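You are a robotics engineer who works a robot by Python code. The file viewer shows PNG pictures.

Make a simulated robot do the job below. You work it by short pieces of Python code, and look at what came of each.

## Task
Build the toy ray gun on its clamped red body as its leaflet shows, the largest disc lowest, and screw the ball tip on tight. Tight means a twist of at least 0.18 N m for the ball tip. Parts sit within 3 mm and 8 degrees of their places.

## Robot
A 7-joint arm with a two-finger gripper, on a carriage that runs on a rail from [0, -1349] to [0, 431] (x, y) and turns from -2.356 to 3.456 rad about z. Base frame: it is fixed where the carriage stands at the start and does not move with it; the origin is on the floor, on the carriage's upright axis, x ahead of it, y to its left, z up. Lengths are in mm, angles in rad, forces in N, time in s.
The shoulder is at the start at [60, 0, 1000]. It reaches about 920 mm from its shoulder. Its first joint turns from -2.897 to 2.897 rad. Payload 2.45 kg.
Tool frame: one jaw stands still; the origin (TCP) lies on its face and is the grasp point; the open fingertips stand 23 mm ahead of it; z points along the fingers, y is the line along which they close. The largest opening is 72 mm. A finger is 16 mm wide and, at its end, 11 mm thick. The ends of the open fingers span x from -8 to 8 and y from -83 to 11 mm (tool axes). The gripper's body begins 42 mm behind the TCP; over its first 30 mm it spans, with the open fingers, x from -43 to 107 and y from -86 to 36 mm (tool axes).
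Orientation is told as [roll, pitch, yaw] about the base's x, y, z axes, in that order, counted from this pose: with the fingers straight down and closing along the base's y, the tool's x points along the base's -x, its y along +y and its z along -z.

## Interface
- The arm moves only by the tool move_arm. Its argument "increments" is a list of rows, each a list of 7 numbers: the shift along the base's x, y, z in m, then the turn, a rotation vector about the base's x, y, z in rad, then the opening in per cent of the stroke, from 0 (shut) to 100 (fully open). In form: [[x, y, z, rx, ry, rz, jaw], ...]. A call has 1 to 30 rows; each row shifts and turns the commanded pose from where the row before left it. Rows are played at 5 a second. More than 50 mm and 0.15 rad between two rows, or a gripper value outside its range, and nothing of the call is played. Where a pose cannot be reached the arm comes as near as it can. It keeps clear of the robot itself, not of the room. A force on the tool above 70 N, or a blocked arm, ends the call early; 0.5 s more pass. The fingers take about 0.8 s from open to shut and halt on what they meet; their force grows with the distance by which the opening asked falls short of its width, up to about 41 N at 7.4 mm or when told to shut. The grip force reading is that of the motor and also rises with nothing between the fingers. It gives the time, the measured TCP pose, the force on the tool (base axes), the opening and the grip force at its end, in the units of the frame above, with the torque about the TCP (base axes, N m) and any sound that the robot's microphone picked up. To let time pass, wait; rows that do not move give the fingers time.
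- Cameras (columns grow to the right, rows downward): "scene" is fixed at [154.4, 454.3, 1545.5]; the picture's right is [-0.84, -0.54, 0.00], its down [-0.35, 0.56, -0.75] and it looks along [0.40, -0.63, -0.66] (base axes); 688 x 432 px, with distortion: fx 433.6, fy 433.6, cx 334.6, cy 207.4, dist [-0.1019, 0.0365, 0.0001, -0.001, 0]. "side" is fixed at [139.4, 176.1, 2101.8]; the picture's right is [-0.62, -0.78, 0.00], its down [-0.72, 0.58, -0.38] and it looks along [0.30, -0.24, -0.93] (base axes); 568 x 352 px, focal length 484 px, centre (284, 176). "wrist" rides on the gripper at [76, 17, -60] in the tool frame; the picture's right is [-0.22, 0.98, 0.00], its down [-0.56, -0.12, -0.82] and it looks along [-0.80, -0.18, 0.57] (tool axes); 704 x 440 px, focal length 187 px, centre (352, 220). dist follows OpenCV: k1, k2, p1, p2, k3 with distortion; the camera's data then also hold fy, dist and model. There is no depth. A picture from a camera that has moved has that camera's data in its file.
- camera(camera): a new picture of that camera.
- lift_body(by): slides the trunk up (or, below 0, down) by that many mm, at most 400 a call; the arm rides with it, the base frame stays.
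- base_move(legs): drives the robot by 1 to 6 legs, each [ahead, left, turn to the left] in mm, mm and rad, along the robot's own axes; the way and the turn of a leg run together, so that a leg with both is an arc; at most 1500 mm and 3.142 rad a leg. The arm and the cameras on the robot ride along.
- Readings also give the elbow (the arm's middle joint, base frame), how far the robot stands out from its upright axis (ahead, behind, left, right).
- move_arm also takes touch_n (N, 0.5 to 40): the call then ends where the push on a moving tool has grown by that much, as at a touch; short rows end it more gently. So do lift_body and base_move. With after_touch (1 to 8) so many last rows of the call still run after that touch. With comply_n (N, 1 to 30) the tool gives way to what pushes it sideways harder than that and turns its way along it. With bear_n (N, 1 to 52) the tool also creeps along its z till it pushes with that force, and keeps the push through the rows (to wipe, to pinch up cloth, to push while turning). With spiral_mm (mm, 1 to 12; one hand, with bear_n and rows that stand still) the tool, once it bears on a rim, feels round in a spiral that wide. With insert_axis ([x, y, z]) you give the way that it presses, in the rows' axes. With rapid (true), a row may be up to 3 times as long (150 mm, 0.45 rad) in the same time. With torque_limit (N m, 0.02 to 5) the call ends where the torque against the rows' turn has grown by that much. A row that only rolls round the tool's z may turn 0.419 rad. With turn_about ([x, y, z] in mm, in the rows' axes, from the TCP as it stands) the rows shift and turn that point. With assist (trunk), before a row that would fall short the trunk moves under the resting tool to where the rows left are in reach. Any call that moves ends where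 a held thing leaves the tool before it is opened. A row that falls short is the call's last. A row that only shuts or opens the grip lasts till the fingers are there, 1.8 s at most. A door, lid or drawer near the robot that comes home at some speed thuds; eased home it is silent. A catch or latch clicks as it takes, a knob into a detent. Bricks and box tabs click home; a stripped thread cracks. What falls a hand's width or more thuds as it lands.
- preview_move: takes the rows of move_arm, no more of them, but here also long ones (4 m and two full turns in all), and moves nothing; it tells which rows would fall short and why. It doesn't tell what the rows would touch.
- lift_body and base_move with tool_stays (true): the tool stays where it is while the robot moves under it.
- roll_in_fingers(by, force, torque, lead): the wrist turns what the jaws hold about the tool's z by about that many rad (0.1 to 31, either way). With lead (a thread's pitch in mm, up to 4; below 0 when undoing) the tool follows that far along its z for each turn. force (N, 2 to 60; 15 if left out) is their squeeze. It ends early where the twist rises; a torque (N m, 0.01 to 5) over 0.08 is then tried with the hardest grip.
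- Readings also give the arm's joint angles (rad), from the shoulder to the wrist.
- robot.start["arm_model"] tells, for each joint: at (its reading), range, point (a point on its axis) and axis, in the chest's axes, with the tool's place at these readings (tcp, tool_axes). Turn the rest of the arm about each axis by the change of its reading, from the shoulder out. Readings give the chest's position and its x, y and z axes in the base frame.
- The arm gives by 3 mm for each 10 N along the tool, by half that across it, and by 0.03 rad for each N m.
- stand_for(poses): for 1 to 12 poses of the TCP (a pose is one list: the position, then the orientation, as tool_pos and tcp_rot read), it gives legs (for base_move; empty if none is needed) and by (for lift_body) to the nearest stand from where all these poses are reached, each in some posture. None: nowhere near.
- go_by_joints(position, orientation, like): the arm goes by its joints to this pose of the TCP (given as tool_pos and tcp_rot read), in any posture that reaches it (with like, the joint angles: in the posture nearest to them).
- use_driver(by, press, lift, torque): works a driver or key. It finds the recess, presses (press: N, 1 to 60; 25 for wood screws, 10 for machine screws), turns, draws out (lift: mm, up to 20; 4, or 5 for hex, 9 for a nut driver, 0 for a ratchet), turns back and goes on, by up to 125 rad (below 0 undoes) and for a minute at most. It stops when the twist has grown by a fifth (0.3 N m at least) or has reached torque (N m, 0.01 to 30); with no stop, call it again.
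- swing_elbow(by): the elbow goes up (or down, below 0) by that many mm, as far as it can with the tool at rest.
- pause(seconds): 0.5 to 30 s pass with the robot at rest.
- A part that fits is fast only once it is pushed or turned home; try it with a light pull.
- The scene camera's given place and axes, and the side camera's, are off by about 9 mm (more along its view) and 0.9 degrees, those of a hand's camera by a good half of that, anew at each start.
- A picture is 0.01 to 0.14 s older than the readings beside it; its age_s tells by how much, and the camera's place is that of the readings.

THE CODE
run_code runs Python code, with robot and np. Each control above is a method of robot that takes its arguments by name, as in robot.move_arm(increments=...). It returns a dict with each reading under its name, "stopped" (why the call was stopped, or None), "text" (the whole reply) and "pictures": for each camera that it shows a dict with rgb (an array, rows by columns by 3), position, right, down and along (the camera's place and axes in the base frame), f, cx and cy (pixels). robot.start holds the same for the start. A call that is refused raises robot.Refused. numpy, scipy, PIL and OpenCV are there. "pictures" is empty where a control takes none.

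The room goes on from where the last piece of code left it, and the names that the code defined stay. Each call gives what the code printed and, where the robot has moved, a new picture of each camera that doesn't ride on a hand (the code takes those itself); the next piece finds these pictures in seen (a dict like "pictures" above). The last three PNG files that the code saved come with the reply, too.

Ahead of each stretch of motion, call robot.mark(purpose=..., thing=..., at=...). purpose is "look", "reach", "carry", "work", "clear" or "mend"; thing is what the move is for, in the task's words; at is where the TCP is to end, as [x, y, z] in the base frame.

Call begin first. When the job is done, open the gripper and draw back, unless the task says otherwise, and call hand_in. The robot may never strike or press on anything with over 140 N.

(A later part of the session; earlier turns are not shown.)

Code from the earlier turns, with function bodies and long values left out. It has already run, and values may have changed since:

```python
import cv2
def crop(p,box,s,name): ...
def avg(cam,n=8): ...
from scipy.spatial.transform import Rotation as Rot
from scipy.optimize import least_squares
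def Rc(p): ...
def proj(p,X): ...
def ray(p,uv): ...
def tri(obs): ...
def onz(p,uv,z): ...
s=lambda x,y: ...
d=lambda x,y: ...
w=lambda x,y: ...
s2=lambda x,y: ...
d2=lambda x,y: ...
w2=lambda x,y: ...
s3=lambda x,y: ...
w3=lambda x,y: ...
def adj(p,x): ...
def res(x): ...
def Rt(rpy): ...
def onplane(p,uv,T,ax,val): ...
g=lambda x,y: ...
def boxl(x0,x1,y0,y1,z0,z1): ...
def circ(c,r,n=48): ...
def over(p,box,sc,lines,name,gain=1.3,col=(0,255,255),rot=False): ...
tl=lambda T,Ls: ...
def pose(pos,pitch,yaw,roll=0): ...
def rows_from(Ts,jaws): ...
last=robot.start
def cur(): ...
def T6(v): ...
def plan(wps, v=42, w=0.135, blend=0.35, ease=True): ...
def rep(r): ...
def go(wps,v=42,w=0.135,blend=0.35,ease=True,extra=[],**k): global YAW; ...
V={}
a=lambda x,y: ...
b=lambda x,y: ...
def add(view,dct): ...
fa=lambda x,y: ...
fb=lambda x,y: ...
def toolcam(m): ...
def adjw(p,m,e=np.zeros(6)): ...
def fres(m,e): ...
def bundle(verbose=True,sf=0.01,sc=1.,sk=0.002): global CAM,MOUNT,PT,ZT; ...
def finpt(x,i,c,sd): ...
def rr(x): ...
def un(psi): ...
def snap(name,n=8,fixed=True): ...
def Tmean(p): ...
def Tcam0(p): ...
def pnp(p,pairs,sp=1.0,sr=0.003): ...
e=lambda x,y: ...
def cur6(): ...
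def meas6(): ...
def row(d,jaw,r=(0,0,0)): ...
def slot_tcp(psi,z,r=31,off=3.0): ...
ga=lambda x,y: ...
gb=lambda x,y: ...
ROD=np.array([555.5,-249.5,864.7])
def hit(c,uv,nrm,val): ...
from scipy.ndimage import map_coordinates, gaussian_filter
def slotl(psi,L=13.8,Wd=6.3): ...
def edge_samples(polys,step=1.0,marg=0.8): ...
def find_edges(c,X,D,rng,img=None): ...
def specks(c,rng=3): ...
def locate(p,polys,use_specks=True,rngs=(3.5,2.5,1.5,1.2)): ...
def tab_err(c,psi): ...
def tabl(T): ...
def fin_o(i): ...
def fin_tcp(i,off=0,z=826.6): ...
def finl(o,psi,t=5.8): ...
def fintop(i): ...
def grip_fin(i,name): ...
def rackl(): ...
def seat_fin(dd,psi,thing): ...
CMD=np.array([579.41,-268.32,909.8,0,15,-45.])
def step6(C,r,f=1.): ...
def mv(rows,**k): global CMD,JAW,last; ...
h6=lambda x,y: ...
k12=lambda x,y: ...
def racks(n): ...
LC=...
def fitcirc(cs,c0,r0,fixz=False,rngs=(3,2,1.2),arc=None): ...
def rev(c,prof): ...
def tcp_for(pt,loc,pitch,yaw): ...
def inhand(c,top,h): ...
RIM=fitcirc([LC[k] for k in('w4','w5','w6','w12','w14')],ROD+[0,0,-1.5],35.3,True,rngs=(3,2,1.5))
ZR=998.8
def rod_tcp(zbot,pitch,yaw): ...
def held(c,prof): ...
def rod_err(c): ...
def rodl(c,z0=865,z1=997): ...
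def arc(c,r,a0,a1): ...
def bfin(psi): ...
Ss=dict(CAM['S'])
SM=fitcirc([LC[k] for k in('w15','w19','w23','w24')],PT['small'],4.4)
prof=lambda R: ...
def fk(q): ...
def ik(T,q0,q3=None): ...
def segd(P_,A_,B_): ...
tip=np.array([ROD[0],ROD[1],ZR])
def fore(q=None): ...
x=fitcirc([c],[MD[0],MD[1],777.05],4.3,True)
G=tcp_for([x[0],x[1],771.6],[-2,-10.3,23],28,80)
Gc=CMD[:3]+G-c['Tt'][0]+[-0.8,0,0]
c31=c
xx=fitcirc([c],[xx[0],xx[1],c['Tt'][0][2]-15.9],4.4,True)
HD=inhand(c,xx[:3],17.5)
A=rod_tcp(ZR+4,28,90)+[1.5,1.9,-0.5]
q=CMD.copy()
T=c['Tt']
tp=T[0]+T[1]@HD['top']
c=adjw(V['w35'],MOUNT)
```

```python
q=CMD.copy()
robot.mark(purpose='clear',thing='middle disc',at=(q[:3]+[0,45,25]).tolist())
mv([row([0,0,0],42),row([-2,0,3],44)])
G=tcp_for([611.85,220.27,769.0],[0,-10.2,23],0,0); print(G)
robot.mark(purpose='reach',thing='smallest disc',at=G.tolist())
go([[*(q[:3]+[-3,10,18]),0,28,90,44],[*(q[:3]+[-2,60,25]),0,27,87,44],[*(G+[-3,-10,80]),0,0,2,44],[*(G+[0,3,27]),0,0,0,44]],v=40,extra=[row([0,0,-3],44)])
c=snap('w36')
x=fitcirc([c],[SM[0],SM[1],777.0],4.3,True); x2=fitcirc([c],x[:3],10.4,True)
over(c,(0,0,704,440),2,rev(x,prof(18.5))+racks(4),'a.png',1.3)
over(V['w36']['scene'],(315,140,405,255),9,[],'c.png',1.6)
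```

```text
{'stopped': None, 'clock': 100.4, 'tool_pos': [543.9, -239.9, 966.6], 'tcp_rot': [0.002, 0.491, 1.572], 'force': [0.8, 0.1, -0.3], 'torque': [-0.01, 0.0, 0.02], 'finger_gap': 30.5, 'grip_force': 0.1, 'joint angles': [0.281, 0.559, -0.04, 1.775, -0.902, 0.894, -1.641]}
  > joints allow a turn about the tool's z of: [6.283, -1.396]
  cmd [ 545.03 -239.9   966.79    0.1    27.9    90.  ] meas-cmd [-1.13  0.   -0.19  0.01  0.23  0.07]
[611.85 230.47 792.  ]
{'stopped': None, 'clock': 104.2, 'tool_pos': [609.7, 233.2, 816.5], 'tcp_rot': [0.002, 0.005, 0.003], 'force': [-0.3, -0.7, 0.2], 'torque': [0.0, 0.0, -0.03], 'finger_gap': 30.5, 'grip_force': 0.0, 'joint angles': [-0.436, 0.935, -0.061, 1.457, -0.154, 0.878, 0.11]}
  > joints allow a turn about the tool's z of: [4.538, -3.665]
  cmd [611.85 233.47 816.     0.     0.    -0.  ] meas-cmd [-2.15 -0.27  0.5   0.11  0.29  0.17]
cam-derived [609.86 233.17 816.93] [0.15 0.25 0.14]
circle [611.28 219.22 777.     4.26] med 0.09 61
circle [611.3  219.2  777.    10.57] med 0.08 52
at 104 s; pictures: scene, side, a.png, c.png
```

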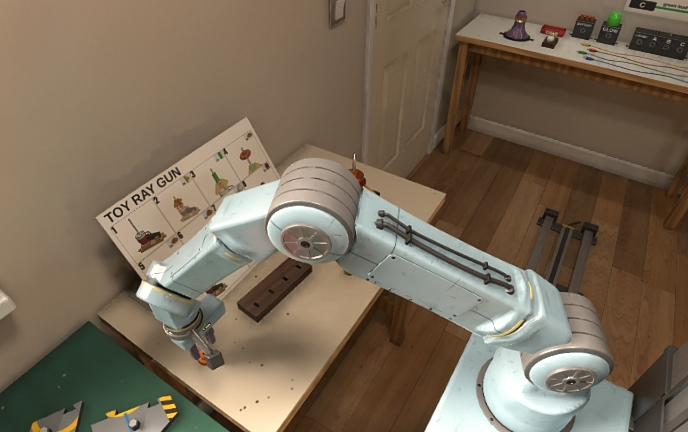

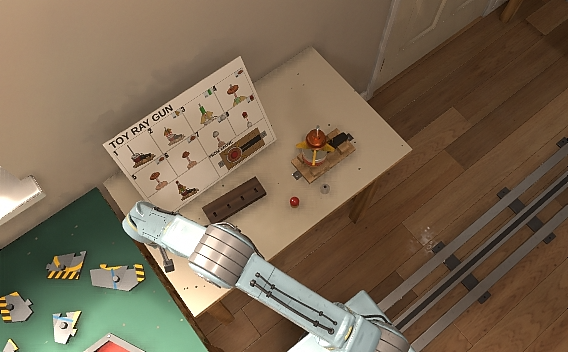

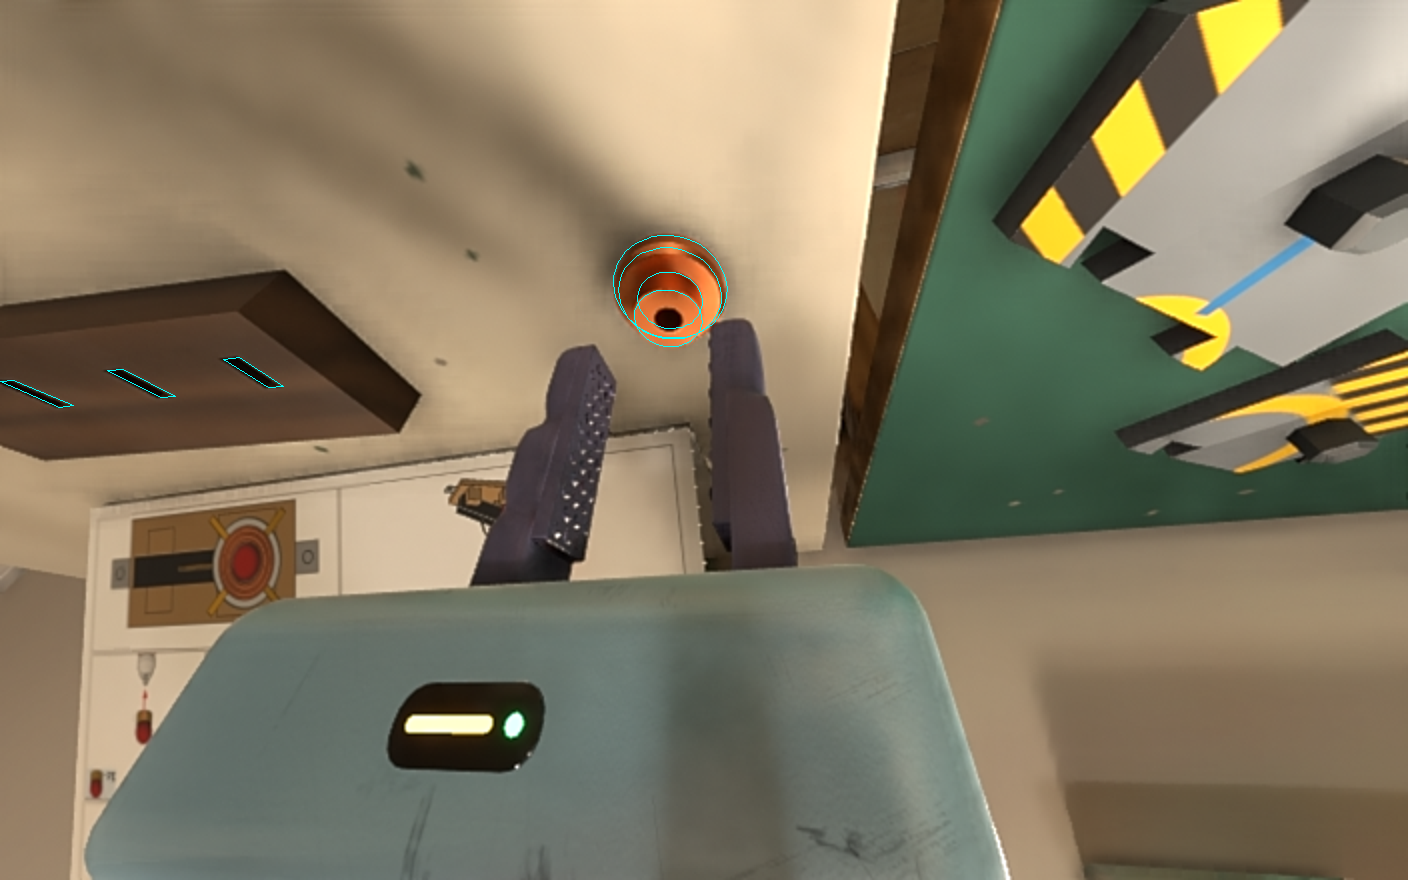

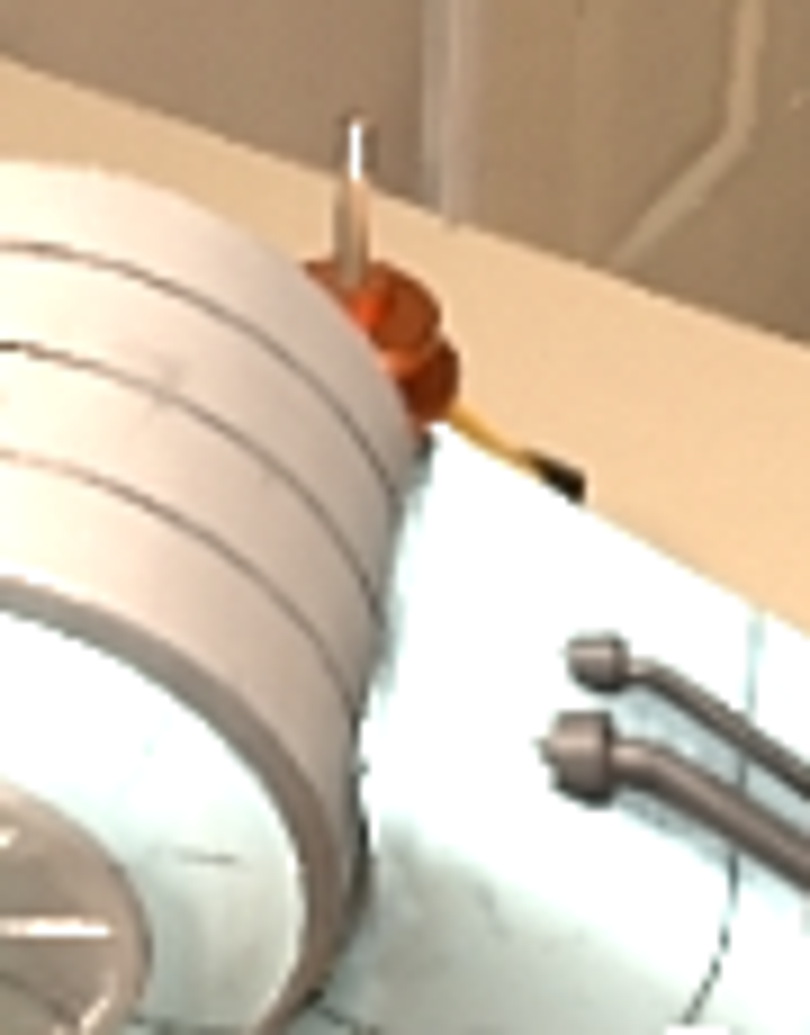

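```python
c=locate(V['w36'],racks(4)[1:]); x=fitcirc([c],x[:3],4.3,True); x2=fitcirc([c],x[:3],10.4,True)
G=tcp_for([x[0],x[1],769.0],[0,-10.3,23],0,0); Gc=CMD[:3]+G-c['Tt'][0]; print(G,Gc)
go([[*(Gc+[0,2.5,2]),-0.1,-0.2,0,44],[*Gc,-0.1,-0.2,0,38]],v=13,extra=[row([0,0,0],32),row([0,0,0],0)])
snap('w37'); c=locate(V['w37'],racks(4)[2:]); x=fitcirc([c],x[:3],4.3,True); x2=fitcirc([c],x[:3],10.4,True); HD=inhand(c,x[:3],17.5); print(HD)
over(c,(270,100,420,240),6,rev(x,[(16,767.3),(4.3,777),(10.5,777)]),'c.png',1.3)
assert 18.5<last['finger_gap']<21.5
A=rod_tcp(ZR+4.5,0,0)+[1.3,0.8,0]
robot.mark(purpose='carry',thing='smallest disc',at=rod_tcp(947.5,0,0).tolist())
q=CMD.copy()
go([[q[0],q[1]-2,835,0,0,0,0],[*(A+[4,60,20]),0,0,0,0],[*(A+[0,0,18]),0,0,0,0],[*(A+[0,0,4]),0,0,0,0]],v=40,extra=[row([0,0,-3],0),row([0,0,-1],0)])
c=snap('w38'); dd=rod_err(c)
over(c,(250,20,450,220),6,held(c,[(4.4,0),(4.4,17.5),(16,7.75)])+rodl(c,948)+[circ(tip,3),circ(RIM[:3],RIM[3])]+rev(ROD,[(27.2,920),(21.75,937.4)]),'a.png',1.3)
Ss['rgb']=V['w38']['scene']['rgb']
over(Ss,(325,125,385,185),12,held(c,[(18.5,3.5)])+rodl(Ss),'b.png',1.5)
```

```text
locate [ 0.6864  0.2576 -0.2989 -0.0001 -0.0002 -0.0013] n (np.int64(102), 108) ['k6', 'k10'] rms 0.15 tool [610.54 233.43 816.63] [0.14 0.24 0.07] tool-cmd [-1.31 -0.04  0.63]
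circle [611.74 219.55 777.     4.25] med 0.09 61
circle [611.76 219.53 777.    10.54] med 0.09 52
[611.74292259 229.85341182 792.        ] [613.05130227 229.89421398 791.36756601]
{'stopped': None, 'clock': 106.2, 'tool_pos': [610.5, 229.7, 792.6], 'tcp_rot': [-0.005, -0.002, 0.003], 'force': [-0.7, -0.3, 2.9], 'torque': [-0.02, 0.05, 0.02], 'finger_gap': 19.5, 'grip_force': 40.9, 'joint angles': [-0.435, 0.977, -0.063, 1.459, -0.143, 0.826, 0.126]}
  > mean force: [-0.11, -0.62, 2.85]
  > joints allow a turn about the tool's z of: [4.538, -3.665]
  cmd [613.05 229.89 791.37  -0.1   -0.2   -0.  ] meas-cmd [-2.55 -0.19  1.23 -0.19  0.09  0.17]
cam-derived [610.61 230.08 792.44] [-0.34 -0.12  0.07]
locate [ 0.8765 -0.2144 -0.7718  0.0008 -0.0001 -0.0008] n (np.int64(71), 72) ['k6'] rms 0.19 tool [611.49 229.86 791.67] [-0.29 -0.13  0.02] tool-cmd [-1.56 -0.03  0.3 ]
circle [611.62 219.74 777.     4.27] med 0.1 61
circle [611.71 219.69 777.    10.62] med 0.14 47
{'top': array([ -0.09343949, -10.05123068,  14.7227389 ]), 'up': array([-0.00224386, -0.00509584, -0.9999845 ]), 'bot': array([-0.05417185, -9.96205353, 32.22246762]), 'h': 17.5}
{'stopped': None, 'clock': 110.3, 'tool_pos': [554.7, -239.1, 1037.1], 'tcp_rot': [0.004, 0.002, 0.003], 'force': [0.6, 0.1, 0.1], 'torque': [-0.01, -0.02, 0.0], 'finger_gap': 19.5, 'grip_force': 40.7, 'joint angles': [0.38, 0.545, -0.108, 1.489, -0.304, 1.314, -0.873]}
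  > joints allow a turn about the tool's z of: [5.585, -2.443]
  cmd [ 556.75 -238.74 1035.52    0.      0.     -0.  ] meas-cmd [-2.05 -0.36  1.58  0.23  0.11  0.17]
cam-derived [ 554.88 -238.72 1036.34] [0.19 0.09 0.13]
to rod tip [ 0.59 -0.92 -5.28] axis [ 0.0038 -0.0083  1.    ]
at 110 s; pictures: scene, side, c.png, a.png, b.png
```

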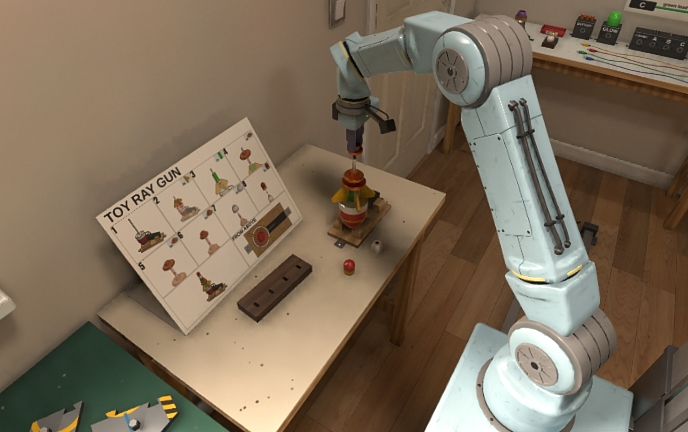

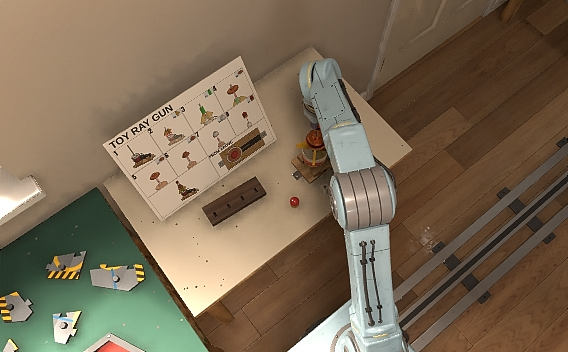

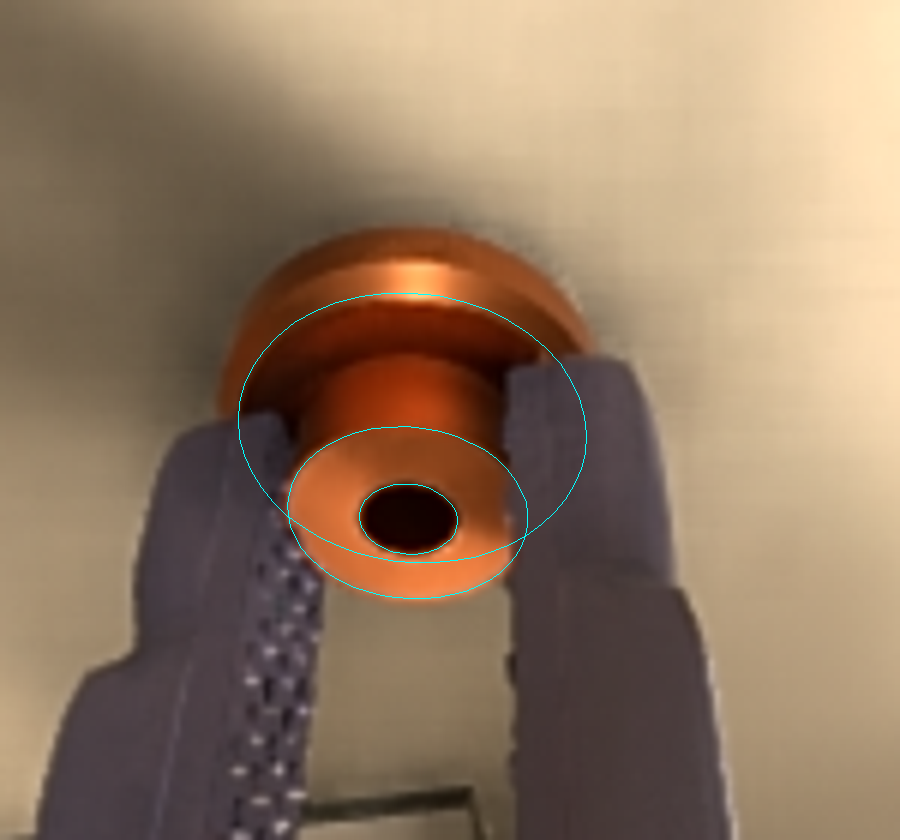

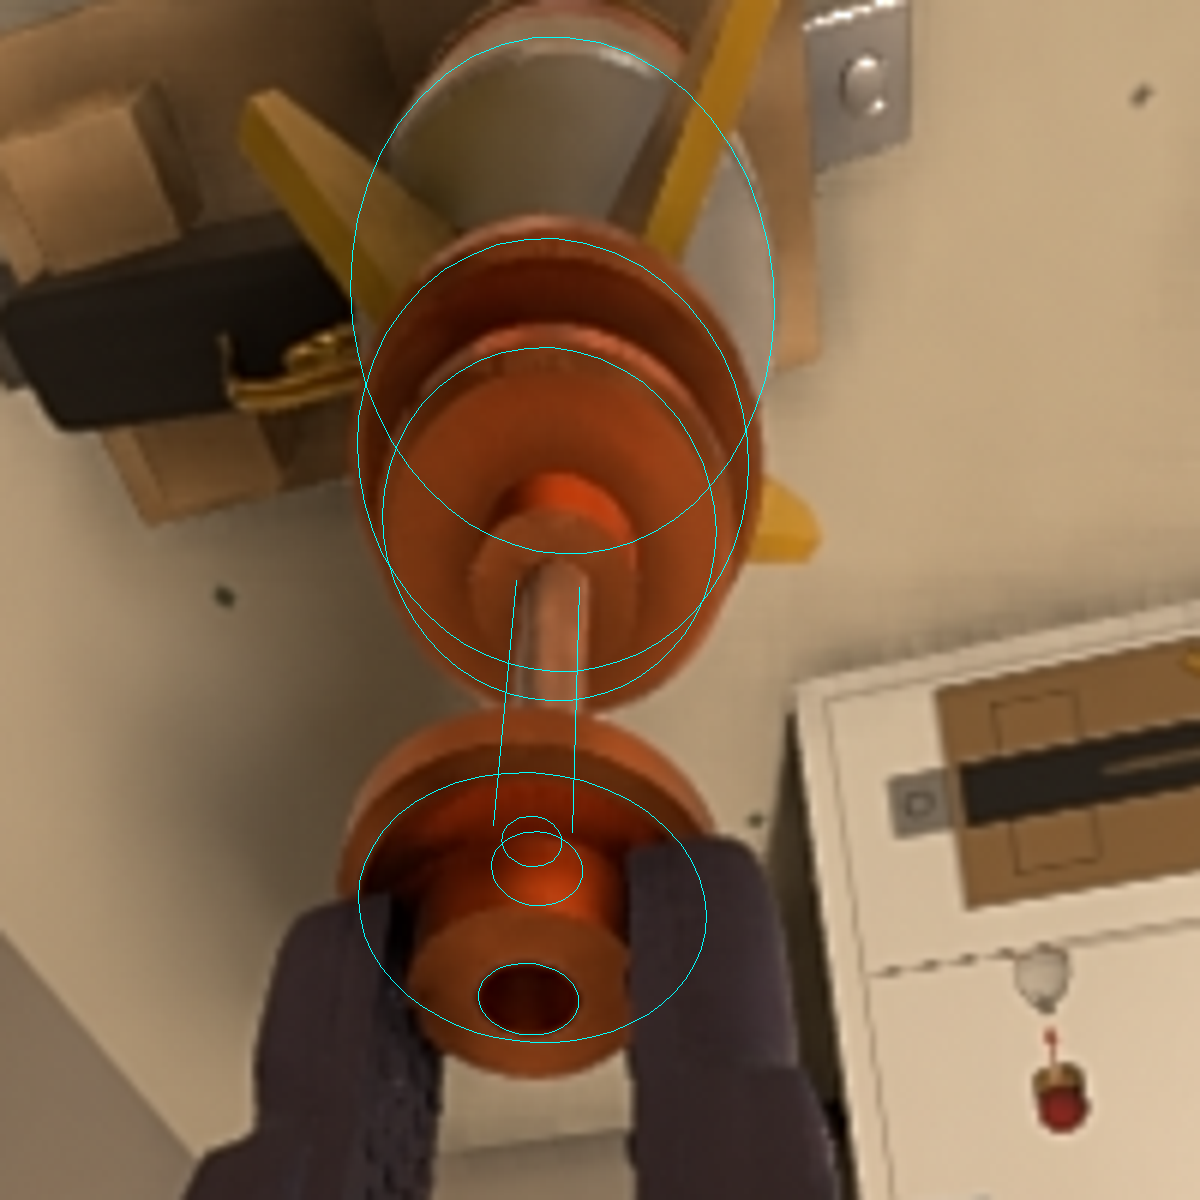

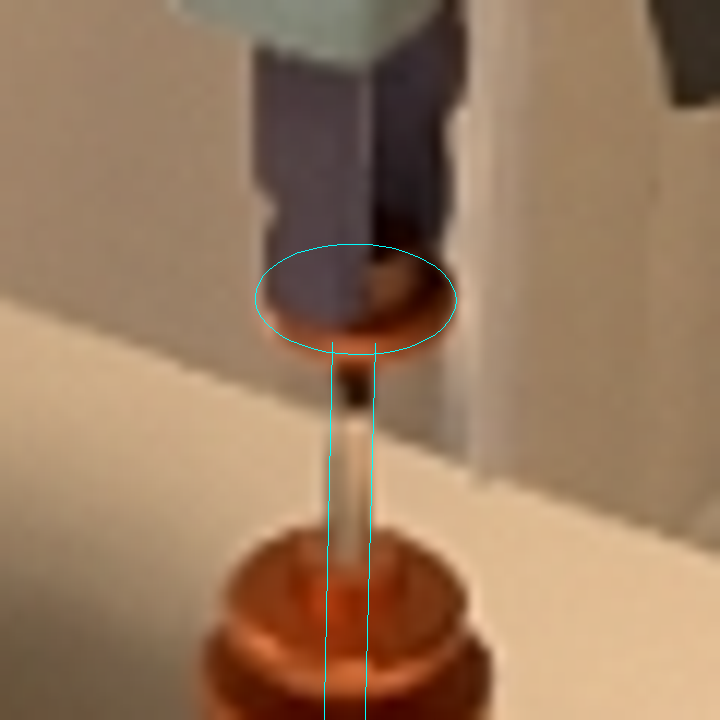

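```python
def blob(c,uv,rng=3):
    g_=c['rgb'].mean(2); dg=gaussian_filter(g_,3.5)-gaussian_filter(g_,1.0); i,j=int(uv[1]),int(uv[0])
    sub=dg[i-rng:i+rng+1,j-rng:j+rng+1]; di,dj=np.unravel_index(sub.argmax(),sub.shape); i+=di-rng; j+=dj-rng
    wgt=np.clip(dg[i-4:i+5,j-4:j+5]-0.3*dg[i,j],0,None); yy,xx=np.mgrid[i-4:i+5,j-4:j+5]+0.5
    return np.array([(wgt*xx).sum(),(wgt*yy).sum()])/wgt.sum()
for nm,v0,uv,vs in [('k12','w4',w2(460,160),('w4','w5','w6','w25','w26')),('k13','w26',(150+277/3,554/3),('w25','w26')),('k14','w4',w2(368,382),('w4','w5','w6','w25','w26')),('k15','w4',w2(386,350),('w4','w5','w6','w25','w26')),('k16','w25',w2(724,71),('w25','w12','w14'))]:
    X=onz(LC[v0],uv,ZT); Xs=np.array([onz(LC[v_],blob(LC[v_],proj(LC[v_],X)[0]),ZT) for v_ in vs]); PT[nm]=Xs.mean(0); print(nm,Xs[:,:2].round(1).tolist())
c0=adjw(V['w38'],MOUNT)
pl0=[arc(RIM[:3],RIM[3],150,205),arc(RIM[:3],RIM[3],80,120)]
c=locate(V['w38'],pl0+rodl(c0,952,975),rngs=(2.5,1.5,1.2)); dd=rod_err(c)
hb=fitcirc([c],[ROD[0],ROD[1],947.3],10.5,True,rngs=(2,1.5,1))
over(c,(250,20,450,220),6,held(c,[(4.4,0),(4.4,17.5),(16,7.75)])+rodl(c,948)+[circ(tip,3)]+pl0+rev(ROD,[(27.2,920),(21.75,937.4),(10.5,947.3)]),'a.png',1.3)
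```

```text
k12 [[627.1, -373.3], [626.9, -373.0], [626.8, -372.9], [627.0, -373.4], [626.2, -373.0]]
k13 [[737.2, -229.0], [735.9, -229.2]]
k14 [[833.9, -414.4], [833.2, -413.9], [833.2, -413.9], [833.5, -414.2], [831.6, -413.4]]
k15 [[790.2, -402.5], [789.6, -402.1], [789.5, -402.1], [790.0, -402.4], [788.3, -401.7]]
k16 [[532.0, -396.2], [531.9, -396.3], [531.9, -396.3]]
locate [-0.5397 -0.7905  0.1638 -0.      0.0004  0.0003] n (np.int64(66), 75) ['k2', 'k3', 'k5', 'k12'] rms 0.42 tool [ 554.34 -239.51 1036.5 ] [0.18 0.11 0.14] tool-cmd [-2.4  -0.78  0.98]
to rod tip [ 1.14 -0.13 -5.45] axis [ 0.0042 -0.0083  1.    ]
circle [ 556.88 -250.08  947.3    10.56] med 0.14 37
at 110 s; pictures: a.png
```

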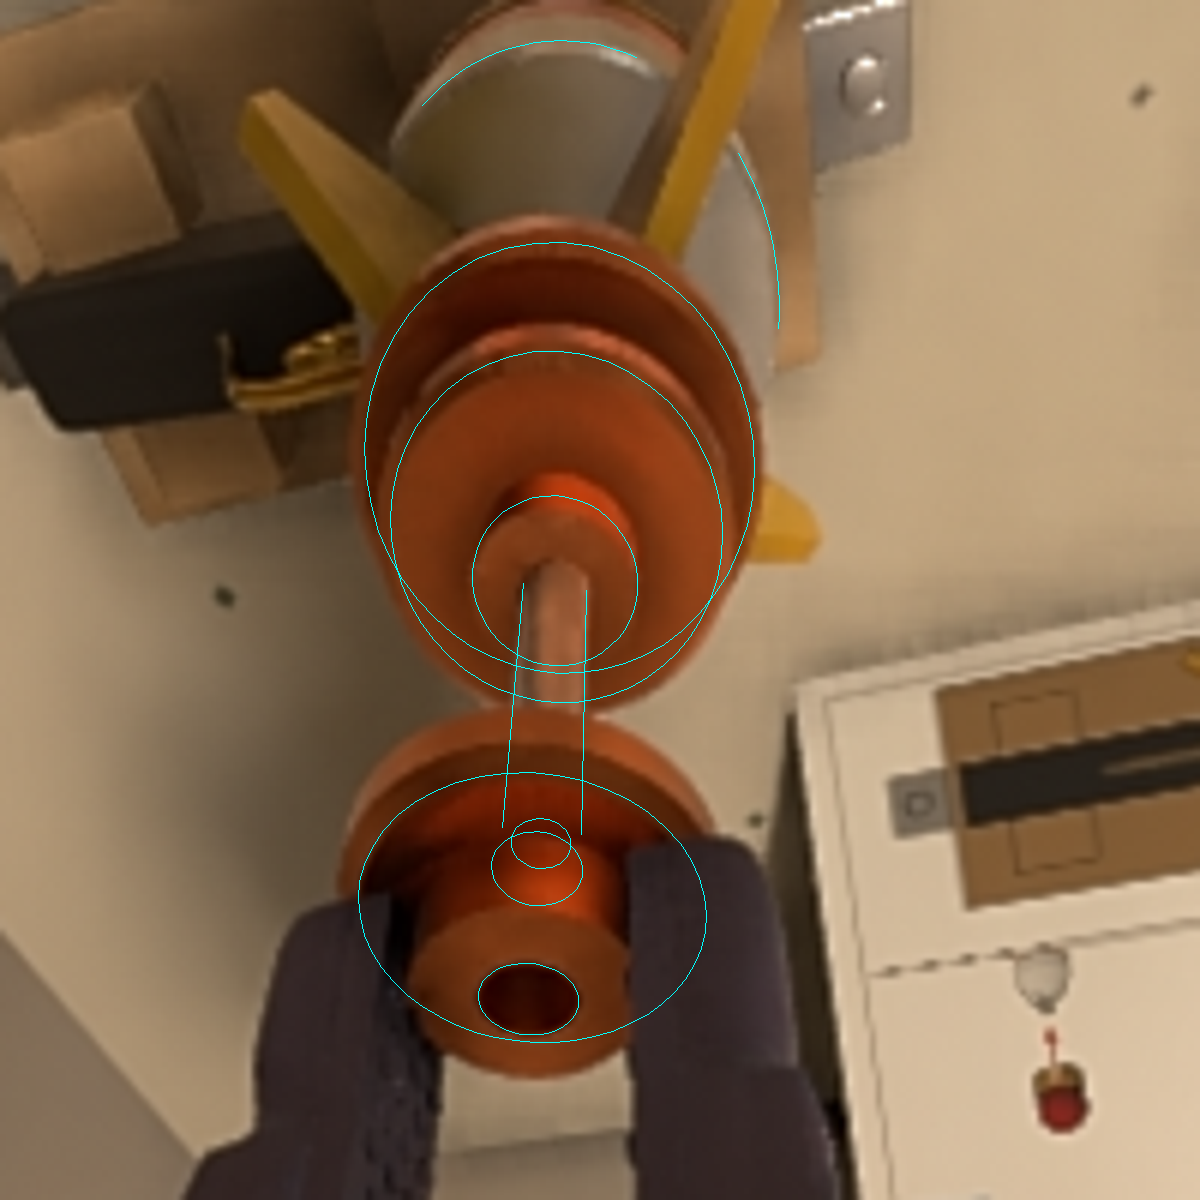

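```python
robot.mark(purpose='work',thing='smallest disc',at=rod_tcp(947.5,0,0).tolist())
mv([row([1.4,-0.05,-1.5],0),row([0,0,-2.5],0),row([0,0,-3],0),row([0,0,-3],0)]+[row([-0.04,0,-4.8],0)]*9+[row([0,0,-3],0)]*3,touch_n=6)
snap('w39'); c=locate(V['w39'],pl0[:1]); rod_err(c)
over(c,(150,0,550,300),3,held(c,[(16,7.75),(4.4,17.5)])+[circ(tip,3)],'a.png',1.3)
over(V['w39']['scene'],(295,110,415,255),7,[],'c.png',1.6)
```

```text
{'stopped': "stopped in row 16: the force on the tool changed by as much as was asked; the commanded pose now lies on the row's line, as far along as the tool got", 'clock': 114.0, 'tool_pos': [556.4, -239.2, 982.2], 'tcp_rot': [0.002, 0.002, 0.001], 'force': [0.8, -0.3, -0.2], 'torque': [-0.01, -0.02, 0.04], 'finger_gap': 19.5, 'grip_force': 40.4, 'joint angles': [0.384, 0.602, -0.099, 1.564, -0.244, 1.15, -0.822]}
  > joints allow a turn about the tool's z of: [5.585, -2.618]
  > stopped in row 16: the force on the tool changed by as much as was asked; the commanded pose now lies on the row's line, as far along as the tool got
  cmd [ 557.79 -238.79  981.42    0.      0.     -0.  ] meas-cmd [-1.39 -0.41  0.78  0.11  0.11  0.06]
cam-derived [ 556.54 -239.82  981.66] [0.06 0.12 0.05]
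locate [-0.8643  0.4821  0.0257  0.0009 -0.      0.0005] n (np.int64(10), 18) ['k2', 'k3', 'k12'] rms 0.2 tool [ 555.67 -239.34  981.69] [0.11 0.12 0.07] tool-cmd [-2.11 -0.55  0.26]
to rod tip [-0.17 -0.26 49.35] axis [ 0.0044 -0.007   1.    ]
at 114 s; pictures: scene, side, a.png, c.png
```

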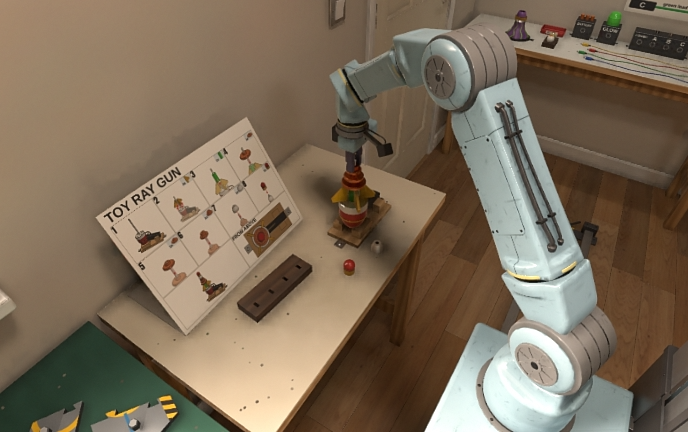

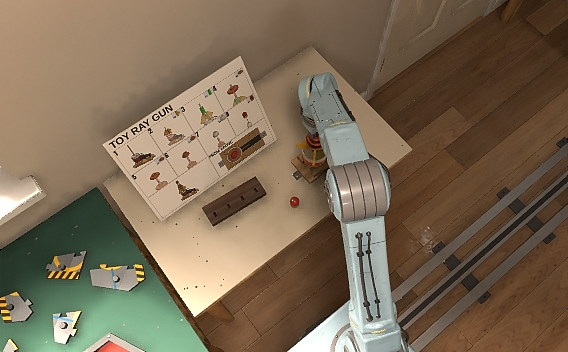

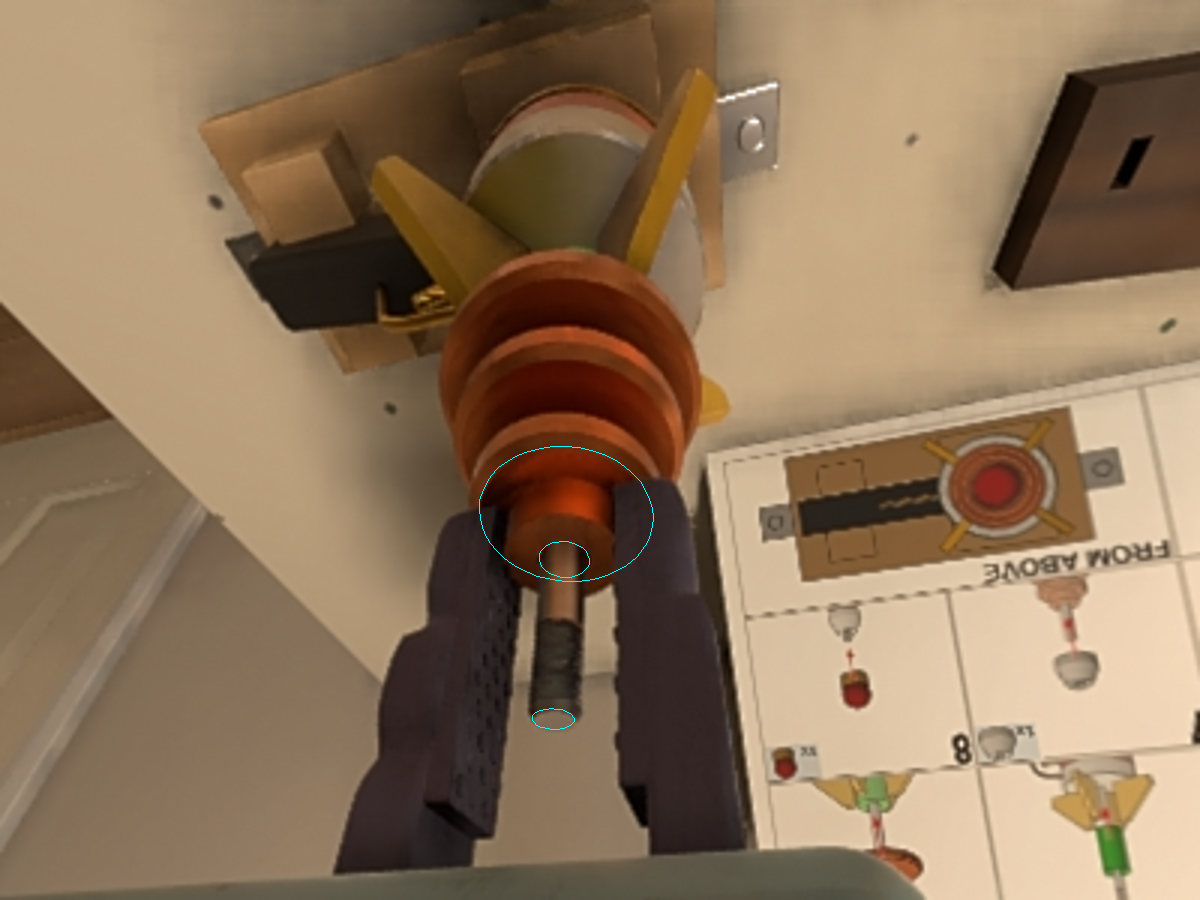

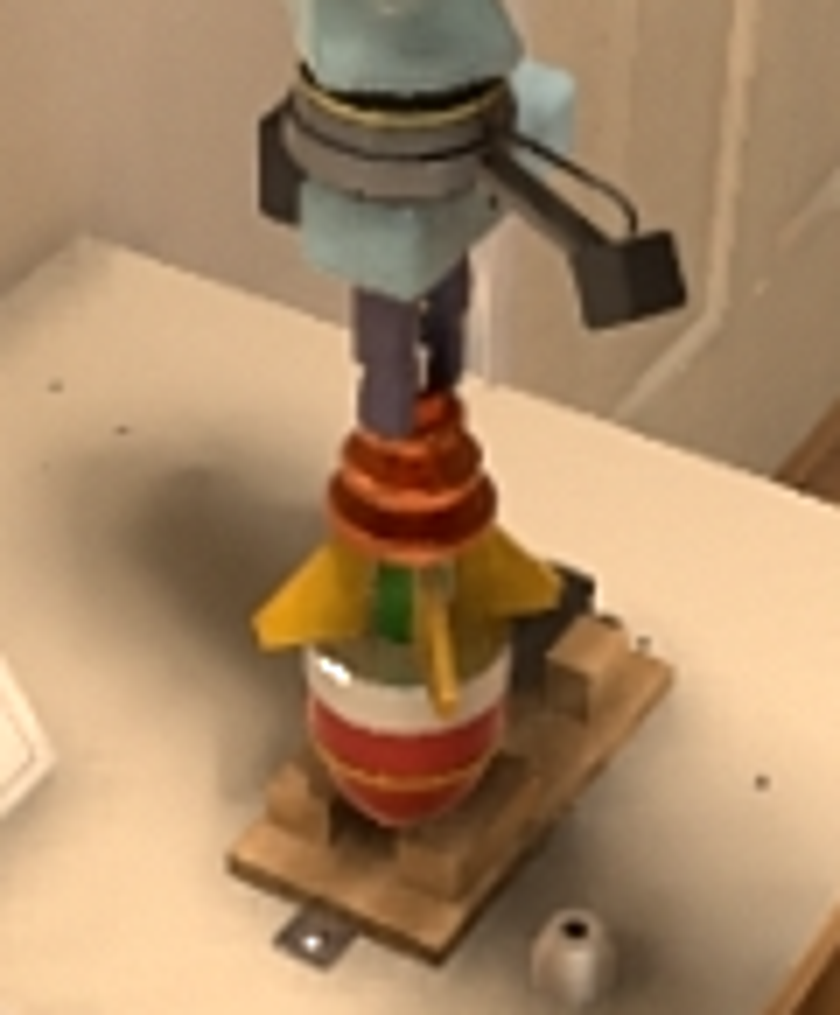

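```python
LC['w21']=locate(V['w21'],[],True); LC['w35']=locate(V['w35'],[arc(RIM[:3],RIM[3],175,212)],True); LC['w30']=locate(V['w30'],[],True); LC['w34']=locate(V['w34'],[],True)
CN=fitcirc([LC[k] for k in('w1','w4','w21','w26','w30','w35','w0')],PT['cone'],4.2,rngs=(2,1.5,1.2))
fitcirc([LC[k] for k in('w1','w21','w26','w30','w35')],CN[:3],10.5,rngs=(2,1.5,1.2))
# ball: fit sphere from red masks
def redcont(c,uv,R=45):
    im=c['rgb']; m=((im[...,0]>1.75*im[...,1])&(im[...,1]<1.45*im[...,2]+6)&(im[...,0]>35)).astype(np.uint8); m=cv2.morphologyEx(m,cv2.MORPH_OPEN,np.ones((3,3)))
    n_,lab=cv2.connectedComponents(m); ys,xs=np.nonzero(lab); j=((xs-uv[0])**2+(ys-uv[1])**2).argmin(); m=(lab==lab[ys[j],xs[j]]).astype(np.uint8)
    return max(cv2.findContours(m,cv2.RETR_EXTERNAL,cv2.CHAIN_APPROX_NONE)[0],key=len)[:,0]+0.5
B0=tri([(LC['w4'],w2(967,210)),(LC['w1'],w2(444,55)),(CAM['S'],s(847,623))]); print(B0)
cs=[LC[k] for k in('w4','w5','w6','w1','w15','w26','w30','w35')]; ct=[np.array([ray(c_,u_) for u_ in redcont(c_,proj(c_,B0)[0])]) for c_ in cs]
so=least_squares(lambda x:np.concatenate([np.linalg.norm(np.cross(D_,x[:3]-c_['position']),axis=1)-x[3] for c_,D_ in zip(cs,ct)]),[*B0,13],loss='cauchy',f_scale=0.4); BL=so.x; print(BL)
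cp=[(10.5,CN[2]),(4.3,CN[2]),(15,769),(15,759.5)]; bp=[(12.5,759.5),(12.5,772)]
def sph(c,B): return [circ((0,0,0),B[3])@Rot.align_vectors([B[:3]-c['position']],[[0,0,1]])[0].as_matrix().T+B[:3]]
over(LC['w1'],(80,0,270,90),8,rev(CN,cp)+rev(BL,bp)+sph(LC['w1'],BL),'a.png',1.5)
over(LC['w15'],(0,10,140,110),9,rev(CN,cp)+rev(BL,bp)+sph(LC['w15'],BL),'b.png',1.5)
over(LC['w26'],(395,130,455,250),10,rev(CN,cp)+rev(BL,bp)+sph(LC['w26'],BL),'c.png',1.3)
```

```text
locate [ 0.0633 -0.795  -0.2696 -0.0013  0.0004 -0.0002] n 0 ['k3', 'k7', 'k9'] rms 0.42 tool [ 531.57 -230.94  931.19] [  0.02  15.21 134.8 ] tool-cmd [-26.22   7.84 -50.23]
locate [-1.0636 -1.4668  0.3475 -0.0005 -0.0016  0.0004] n (np.int64(12), 12) ['k3', 'k7', 'k12', 'k14', 'k15'] rms 0.34 tool [ 545.14 -241.19  964.29] [ 0.01 28.11 90.  ] tool-cmd [-12.65  -2.4  -17.13]
locate [-0.6289 -0.5889 -0.0116 -0.0003  0.0006  0.0003] n 0 ['k7', 'k12', 'k14', 'k15'] rms 0.19 tool [ 544.55 -241.18  946.54] [-0.02 28.04 89.77] tool-cmd [-13.23  -2.39 -34.88]
locate [-0.6014 -0.3733 -0.3251 -0.0009  0.0006  0.0002] n 0 ['k3', 'k7', 'k12', 'k14', 'k15', 'k16'] rms 0.32 tool [ 544.62 -241.49 1034.8 ] [ 0.18 28.17 90.07] tool-cmd [-13.17  -2.7   53.38]
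circle [ 470.47 -224.29  781.5     4.1 ] med 0.2 385
circle [ 470.47 -224.18  781.66    9.75] med 0.18 282
[ 490.15758404 -126.70917902  781.73081179]
[ 490.40719956 -126.01863665  780.95402244   13.08326137]
at 114 s; pictures: a.png, b.png, c.png
```

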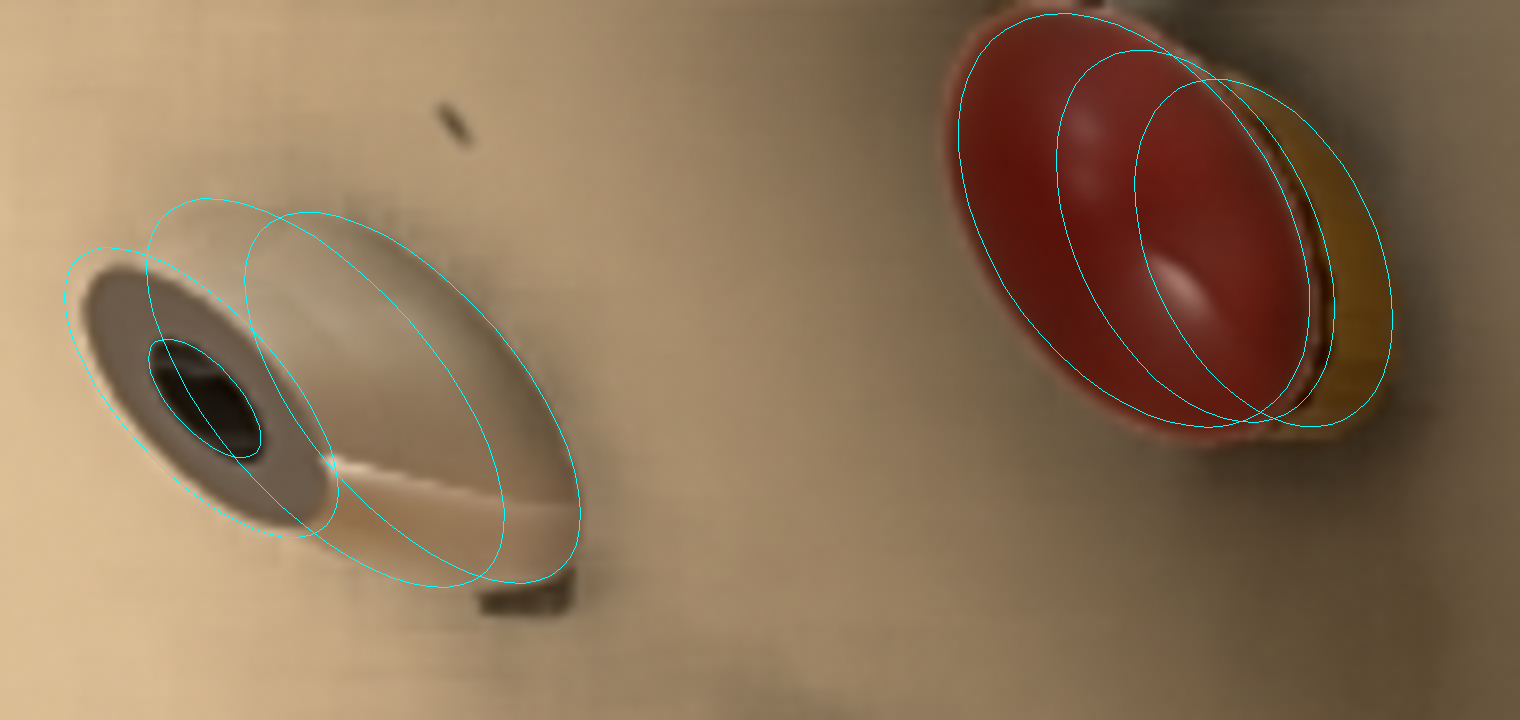

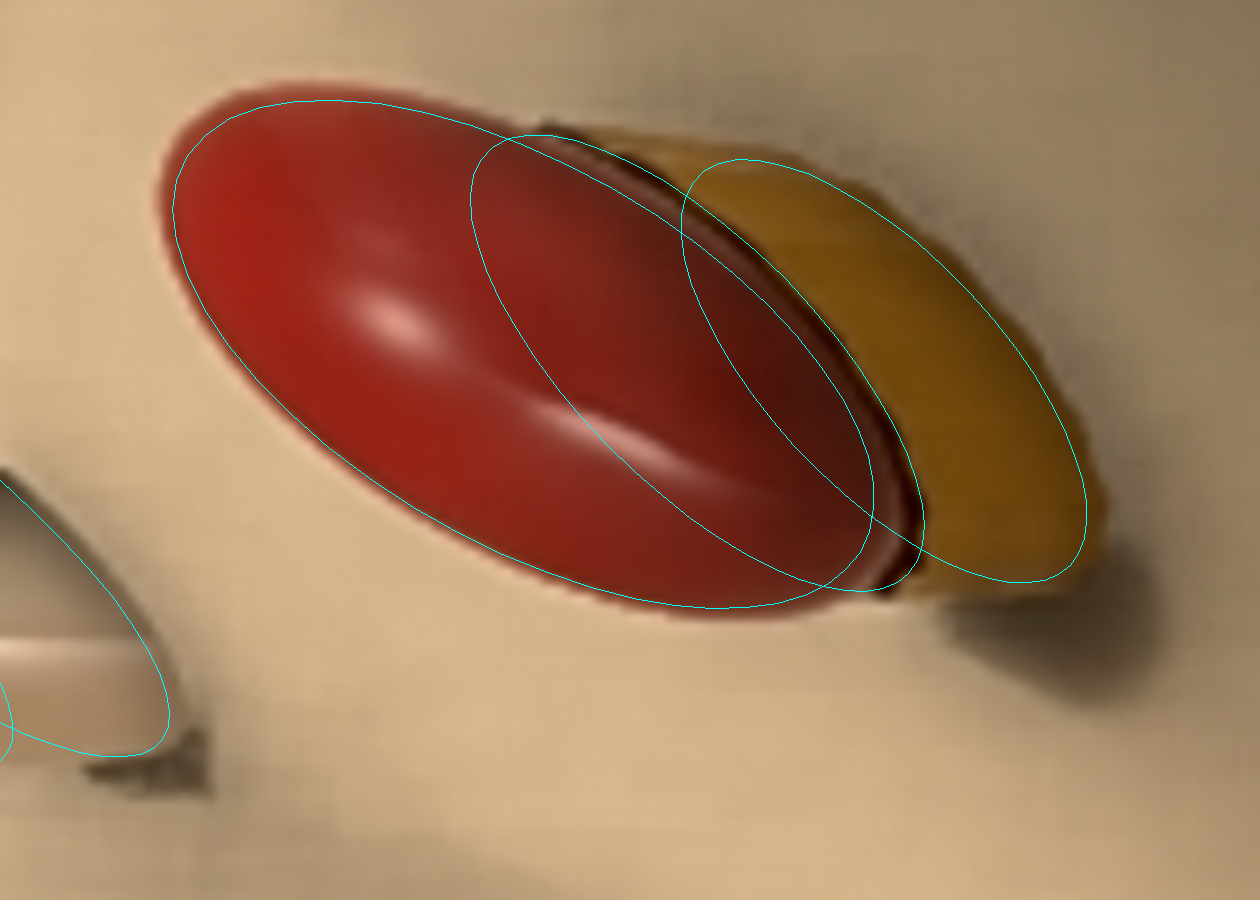

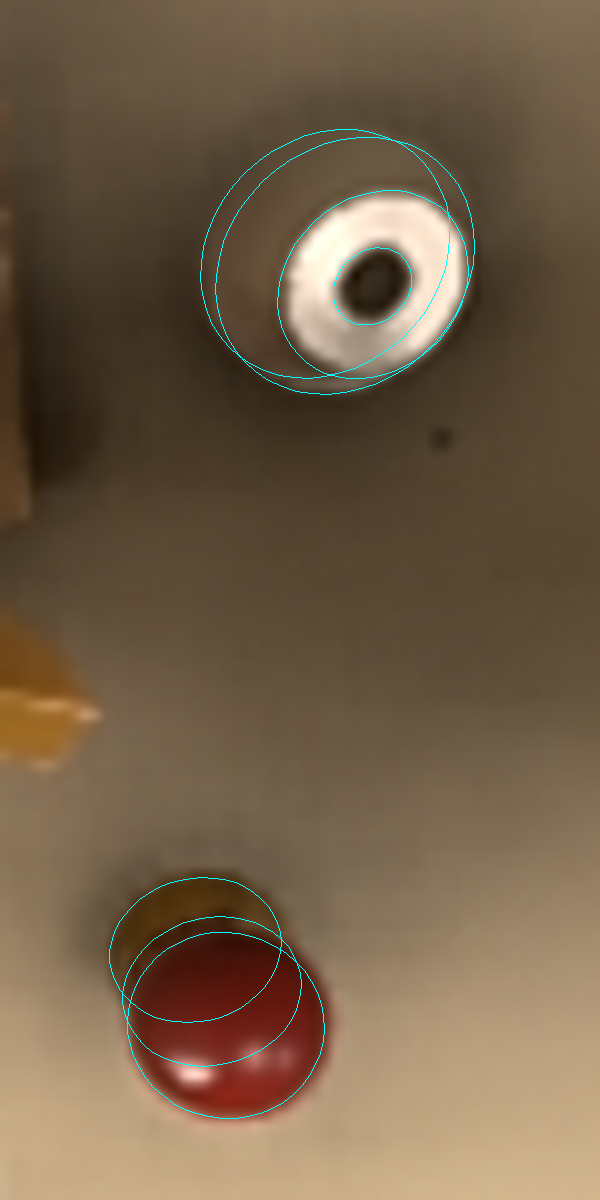

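```python
q=CMD.copy()
robot.mark(purpose='clear',thing='smallest disc',at=(q[:3]+[-40,3,15]).tolist())
mv([row([0,0,-0.5],42),row([0,2,3],46)])
G=tcp_for([470.5,-224.25,765.8],[0,-14.7,20],-12,0); print(G)
robot.mark(purpose='reach',thing='silver cone',at=G.tolist())
go([[*(q[:3]+[-8,3,16]),0,-1,0,50],[480,-222,985,0,-10,0,58],[*(G+[0,4,130]),0,-12,0,58],[*(G+[1,4,34]),0,-12,0,58]],v=32,extra=[row([0,0,-3],58)])
c=snap('w40')
x=fitcirc([c],[CN[0],CN[1],781.6],4.3,True); x2=fitcirc([c],x[:3],9.7,True)
over(c,(0,0,704,440),2,rev(x,[(9.7,781.6),(15,769),(15,759.5)]),'a.png',1.3)
over(V['w40']['scene'],(315,140,425,275),8,[],'c.png',1.6)
```

```text
{'stopped': None, 'clock': 115.3, 'tool_pos': [555.7, -237.5, 984.2], 'tcp_rot': [0.004, 0.002, 0.001], 'force': [0.3, 0.3, -0.6], 'torque': [0.01, -0.01, -0.01], 'finger_gap': 33.6, 'grip_force': 0.1, 'joint angles': [0.38, 0.599, -0.099, 1.564, -0.246, 1.155, -0.819]}
  > joints allow a turn about the tool's z of: [5.585, -2.618]
  cmd [ 557.79 -236.79  983.92    0.      0.     -0.  ] meas-cmd [-2.09 -0.71  0.28  0.23  0.11  0.06]
[ 466.34176618 -209.55        785.36295201]
{'stopped': None, 'clock': 117.7, 'tool_pos': [465.0, -205.7, 817.1], 'tcp_rot': [-0.002, -0.207, 0.001], 'force': [-0.4, -0.5, -0.3], 'torque': [-0.01, 0.02, 0.0], 'finger_gap': 40.6, 'grip_force': 0.0, 'joint angles': [0.59, 0.684, 0.099, 2.145, 0.229, 0.161, -0.822]}
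  > joints allow a turn about the tool's z of: [5.061, -3.491]
  cmd [ 467.34 -205.55  816.36   -0.    -12.     -0.  ] meas-cmd [-2.34 -0.15  0.74 -0.11  0.14  0.06]
cam-derived [ 465.57 -206.13  816.45] [ -0.09 -11.82   0.03]
circle [ 471.17 -223.16  781.6     4.34] med 0.01 61
circle [ 471.45 -223.28  781.6     9.61] med 0.11 57
at 118 s; pictures: scene, side, a.png, c.png
```

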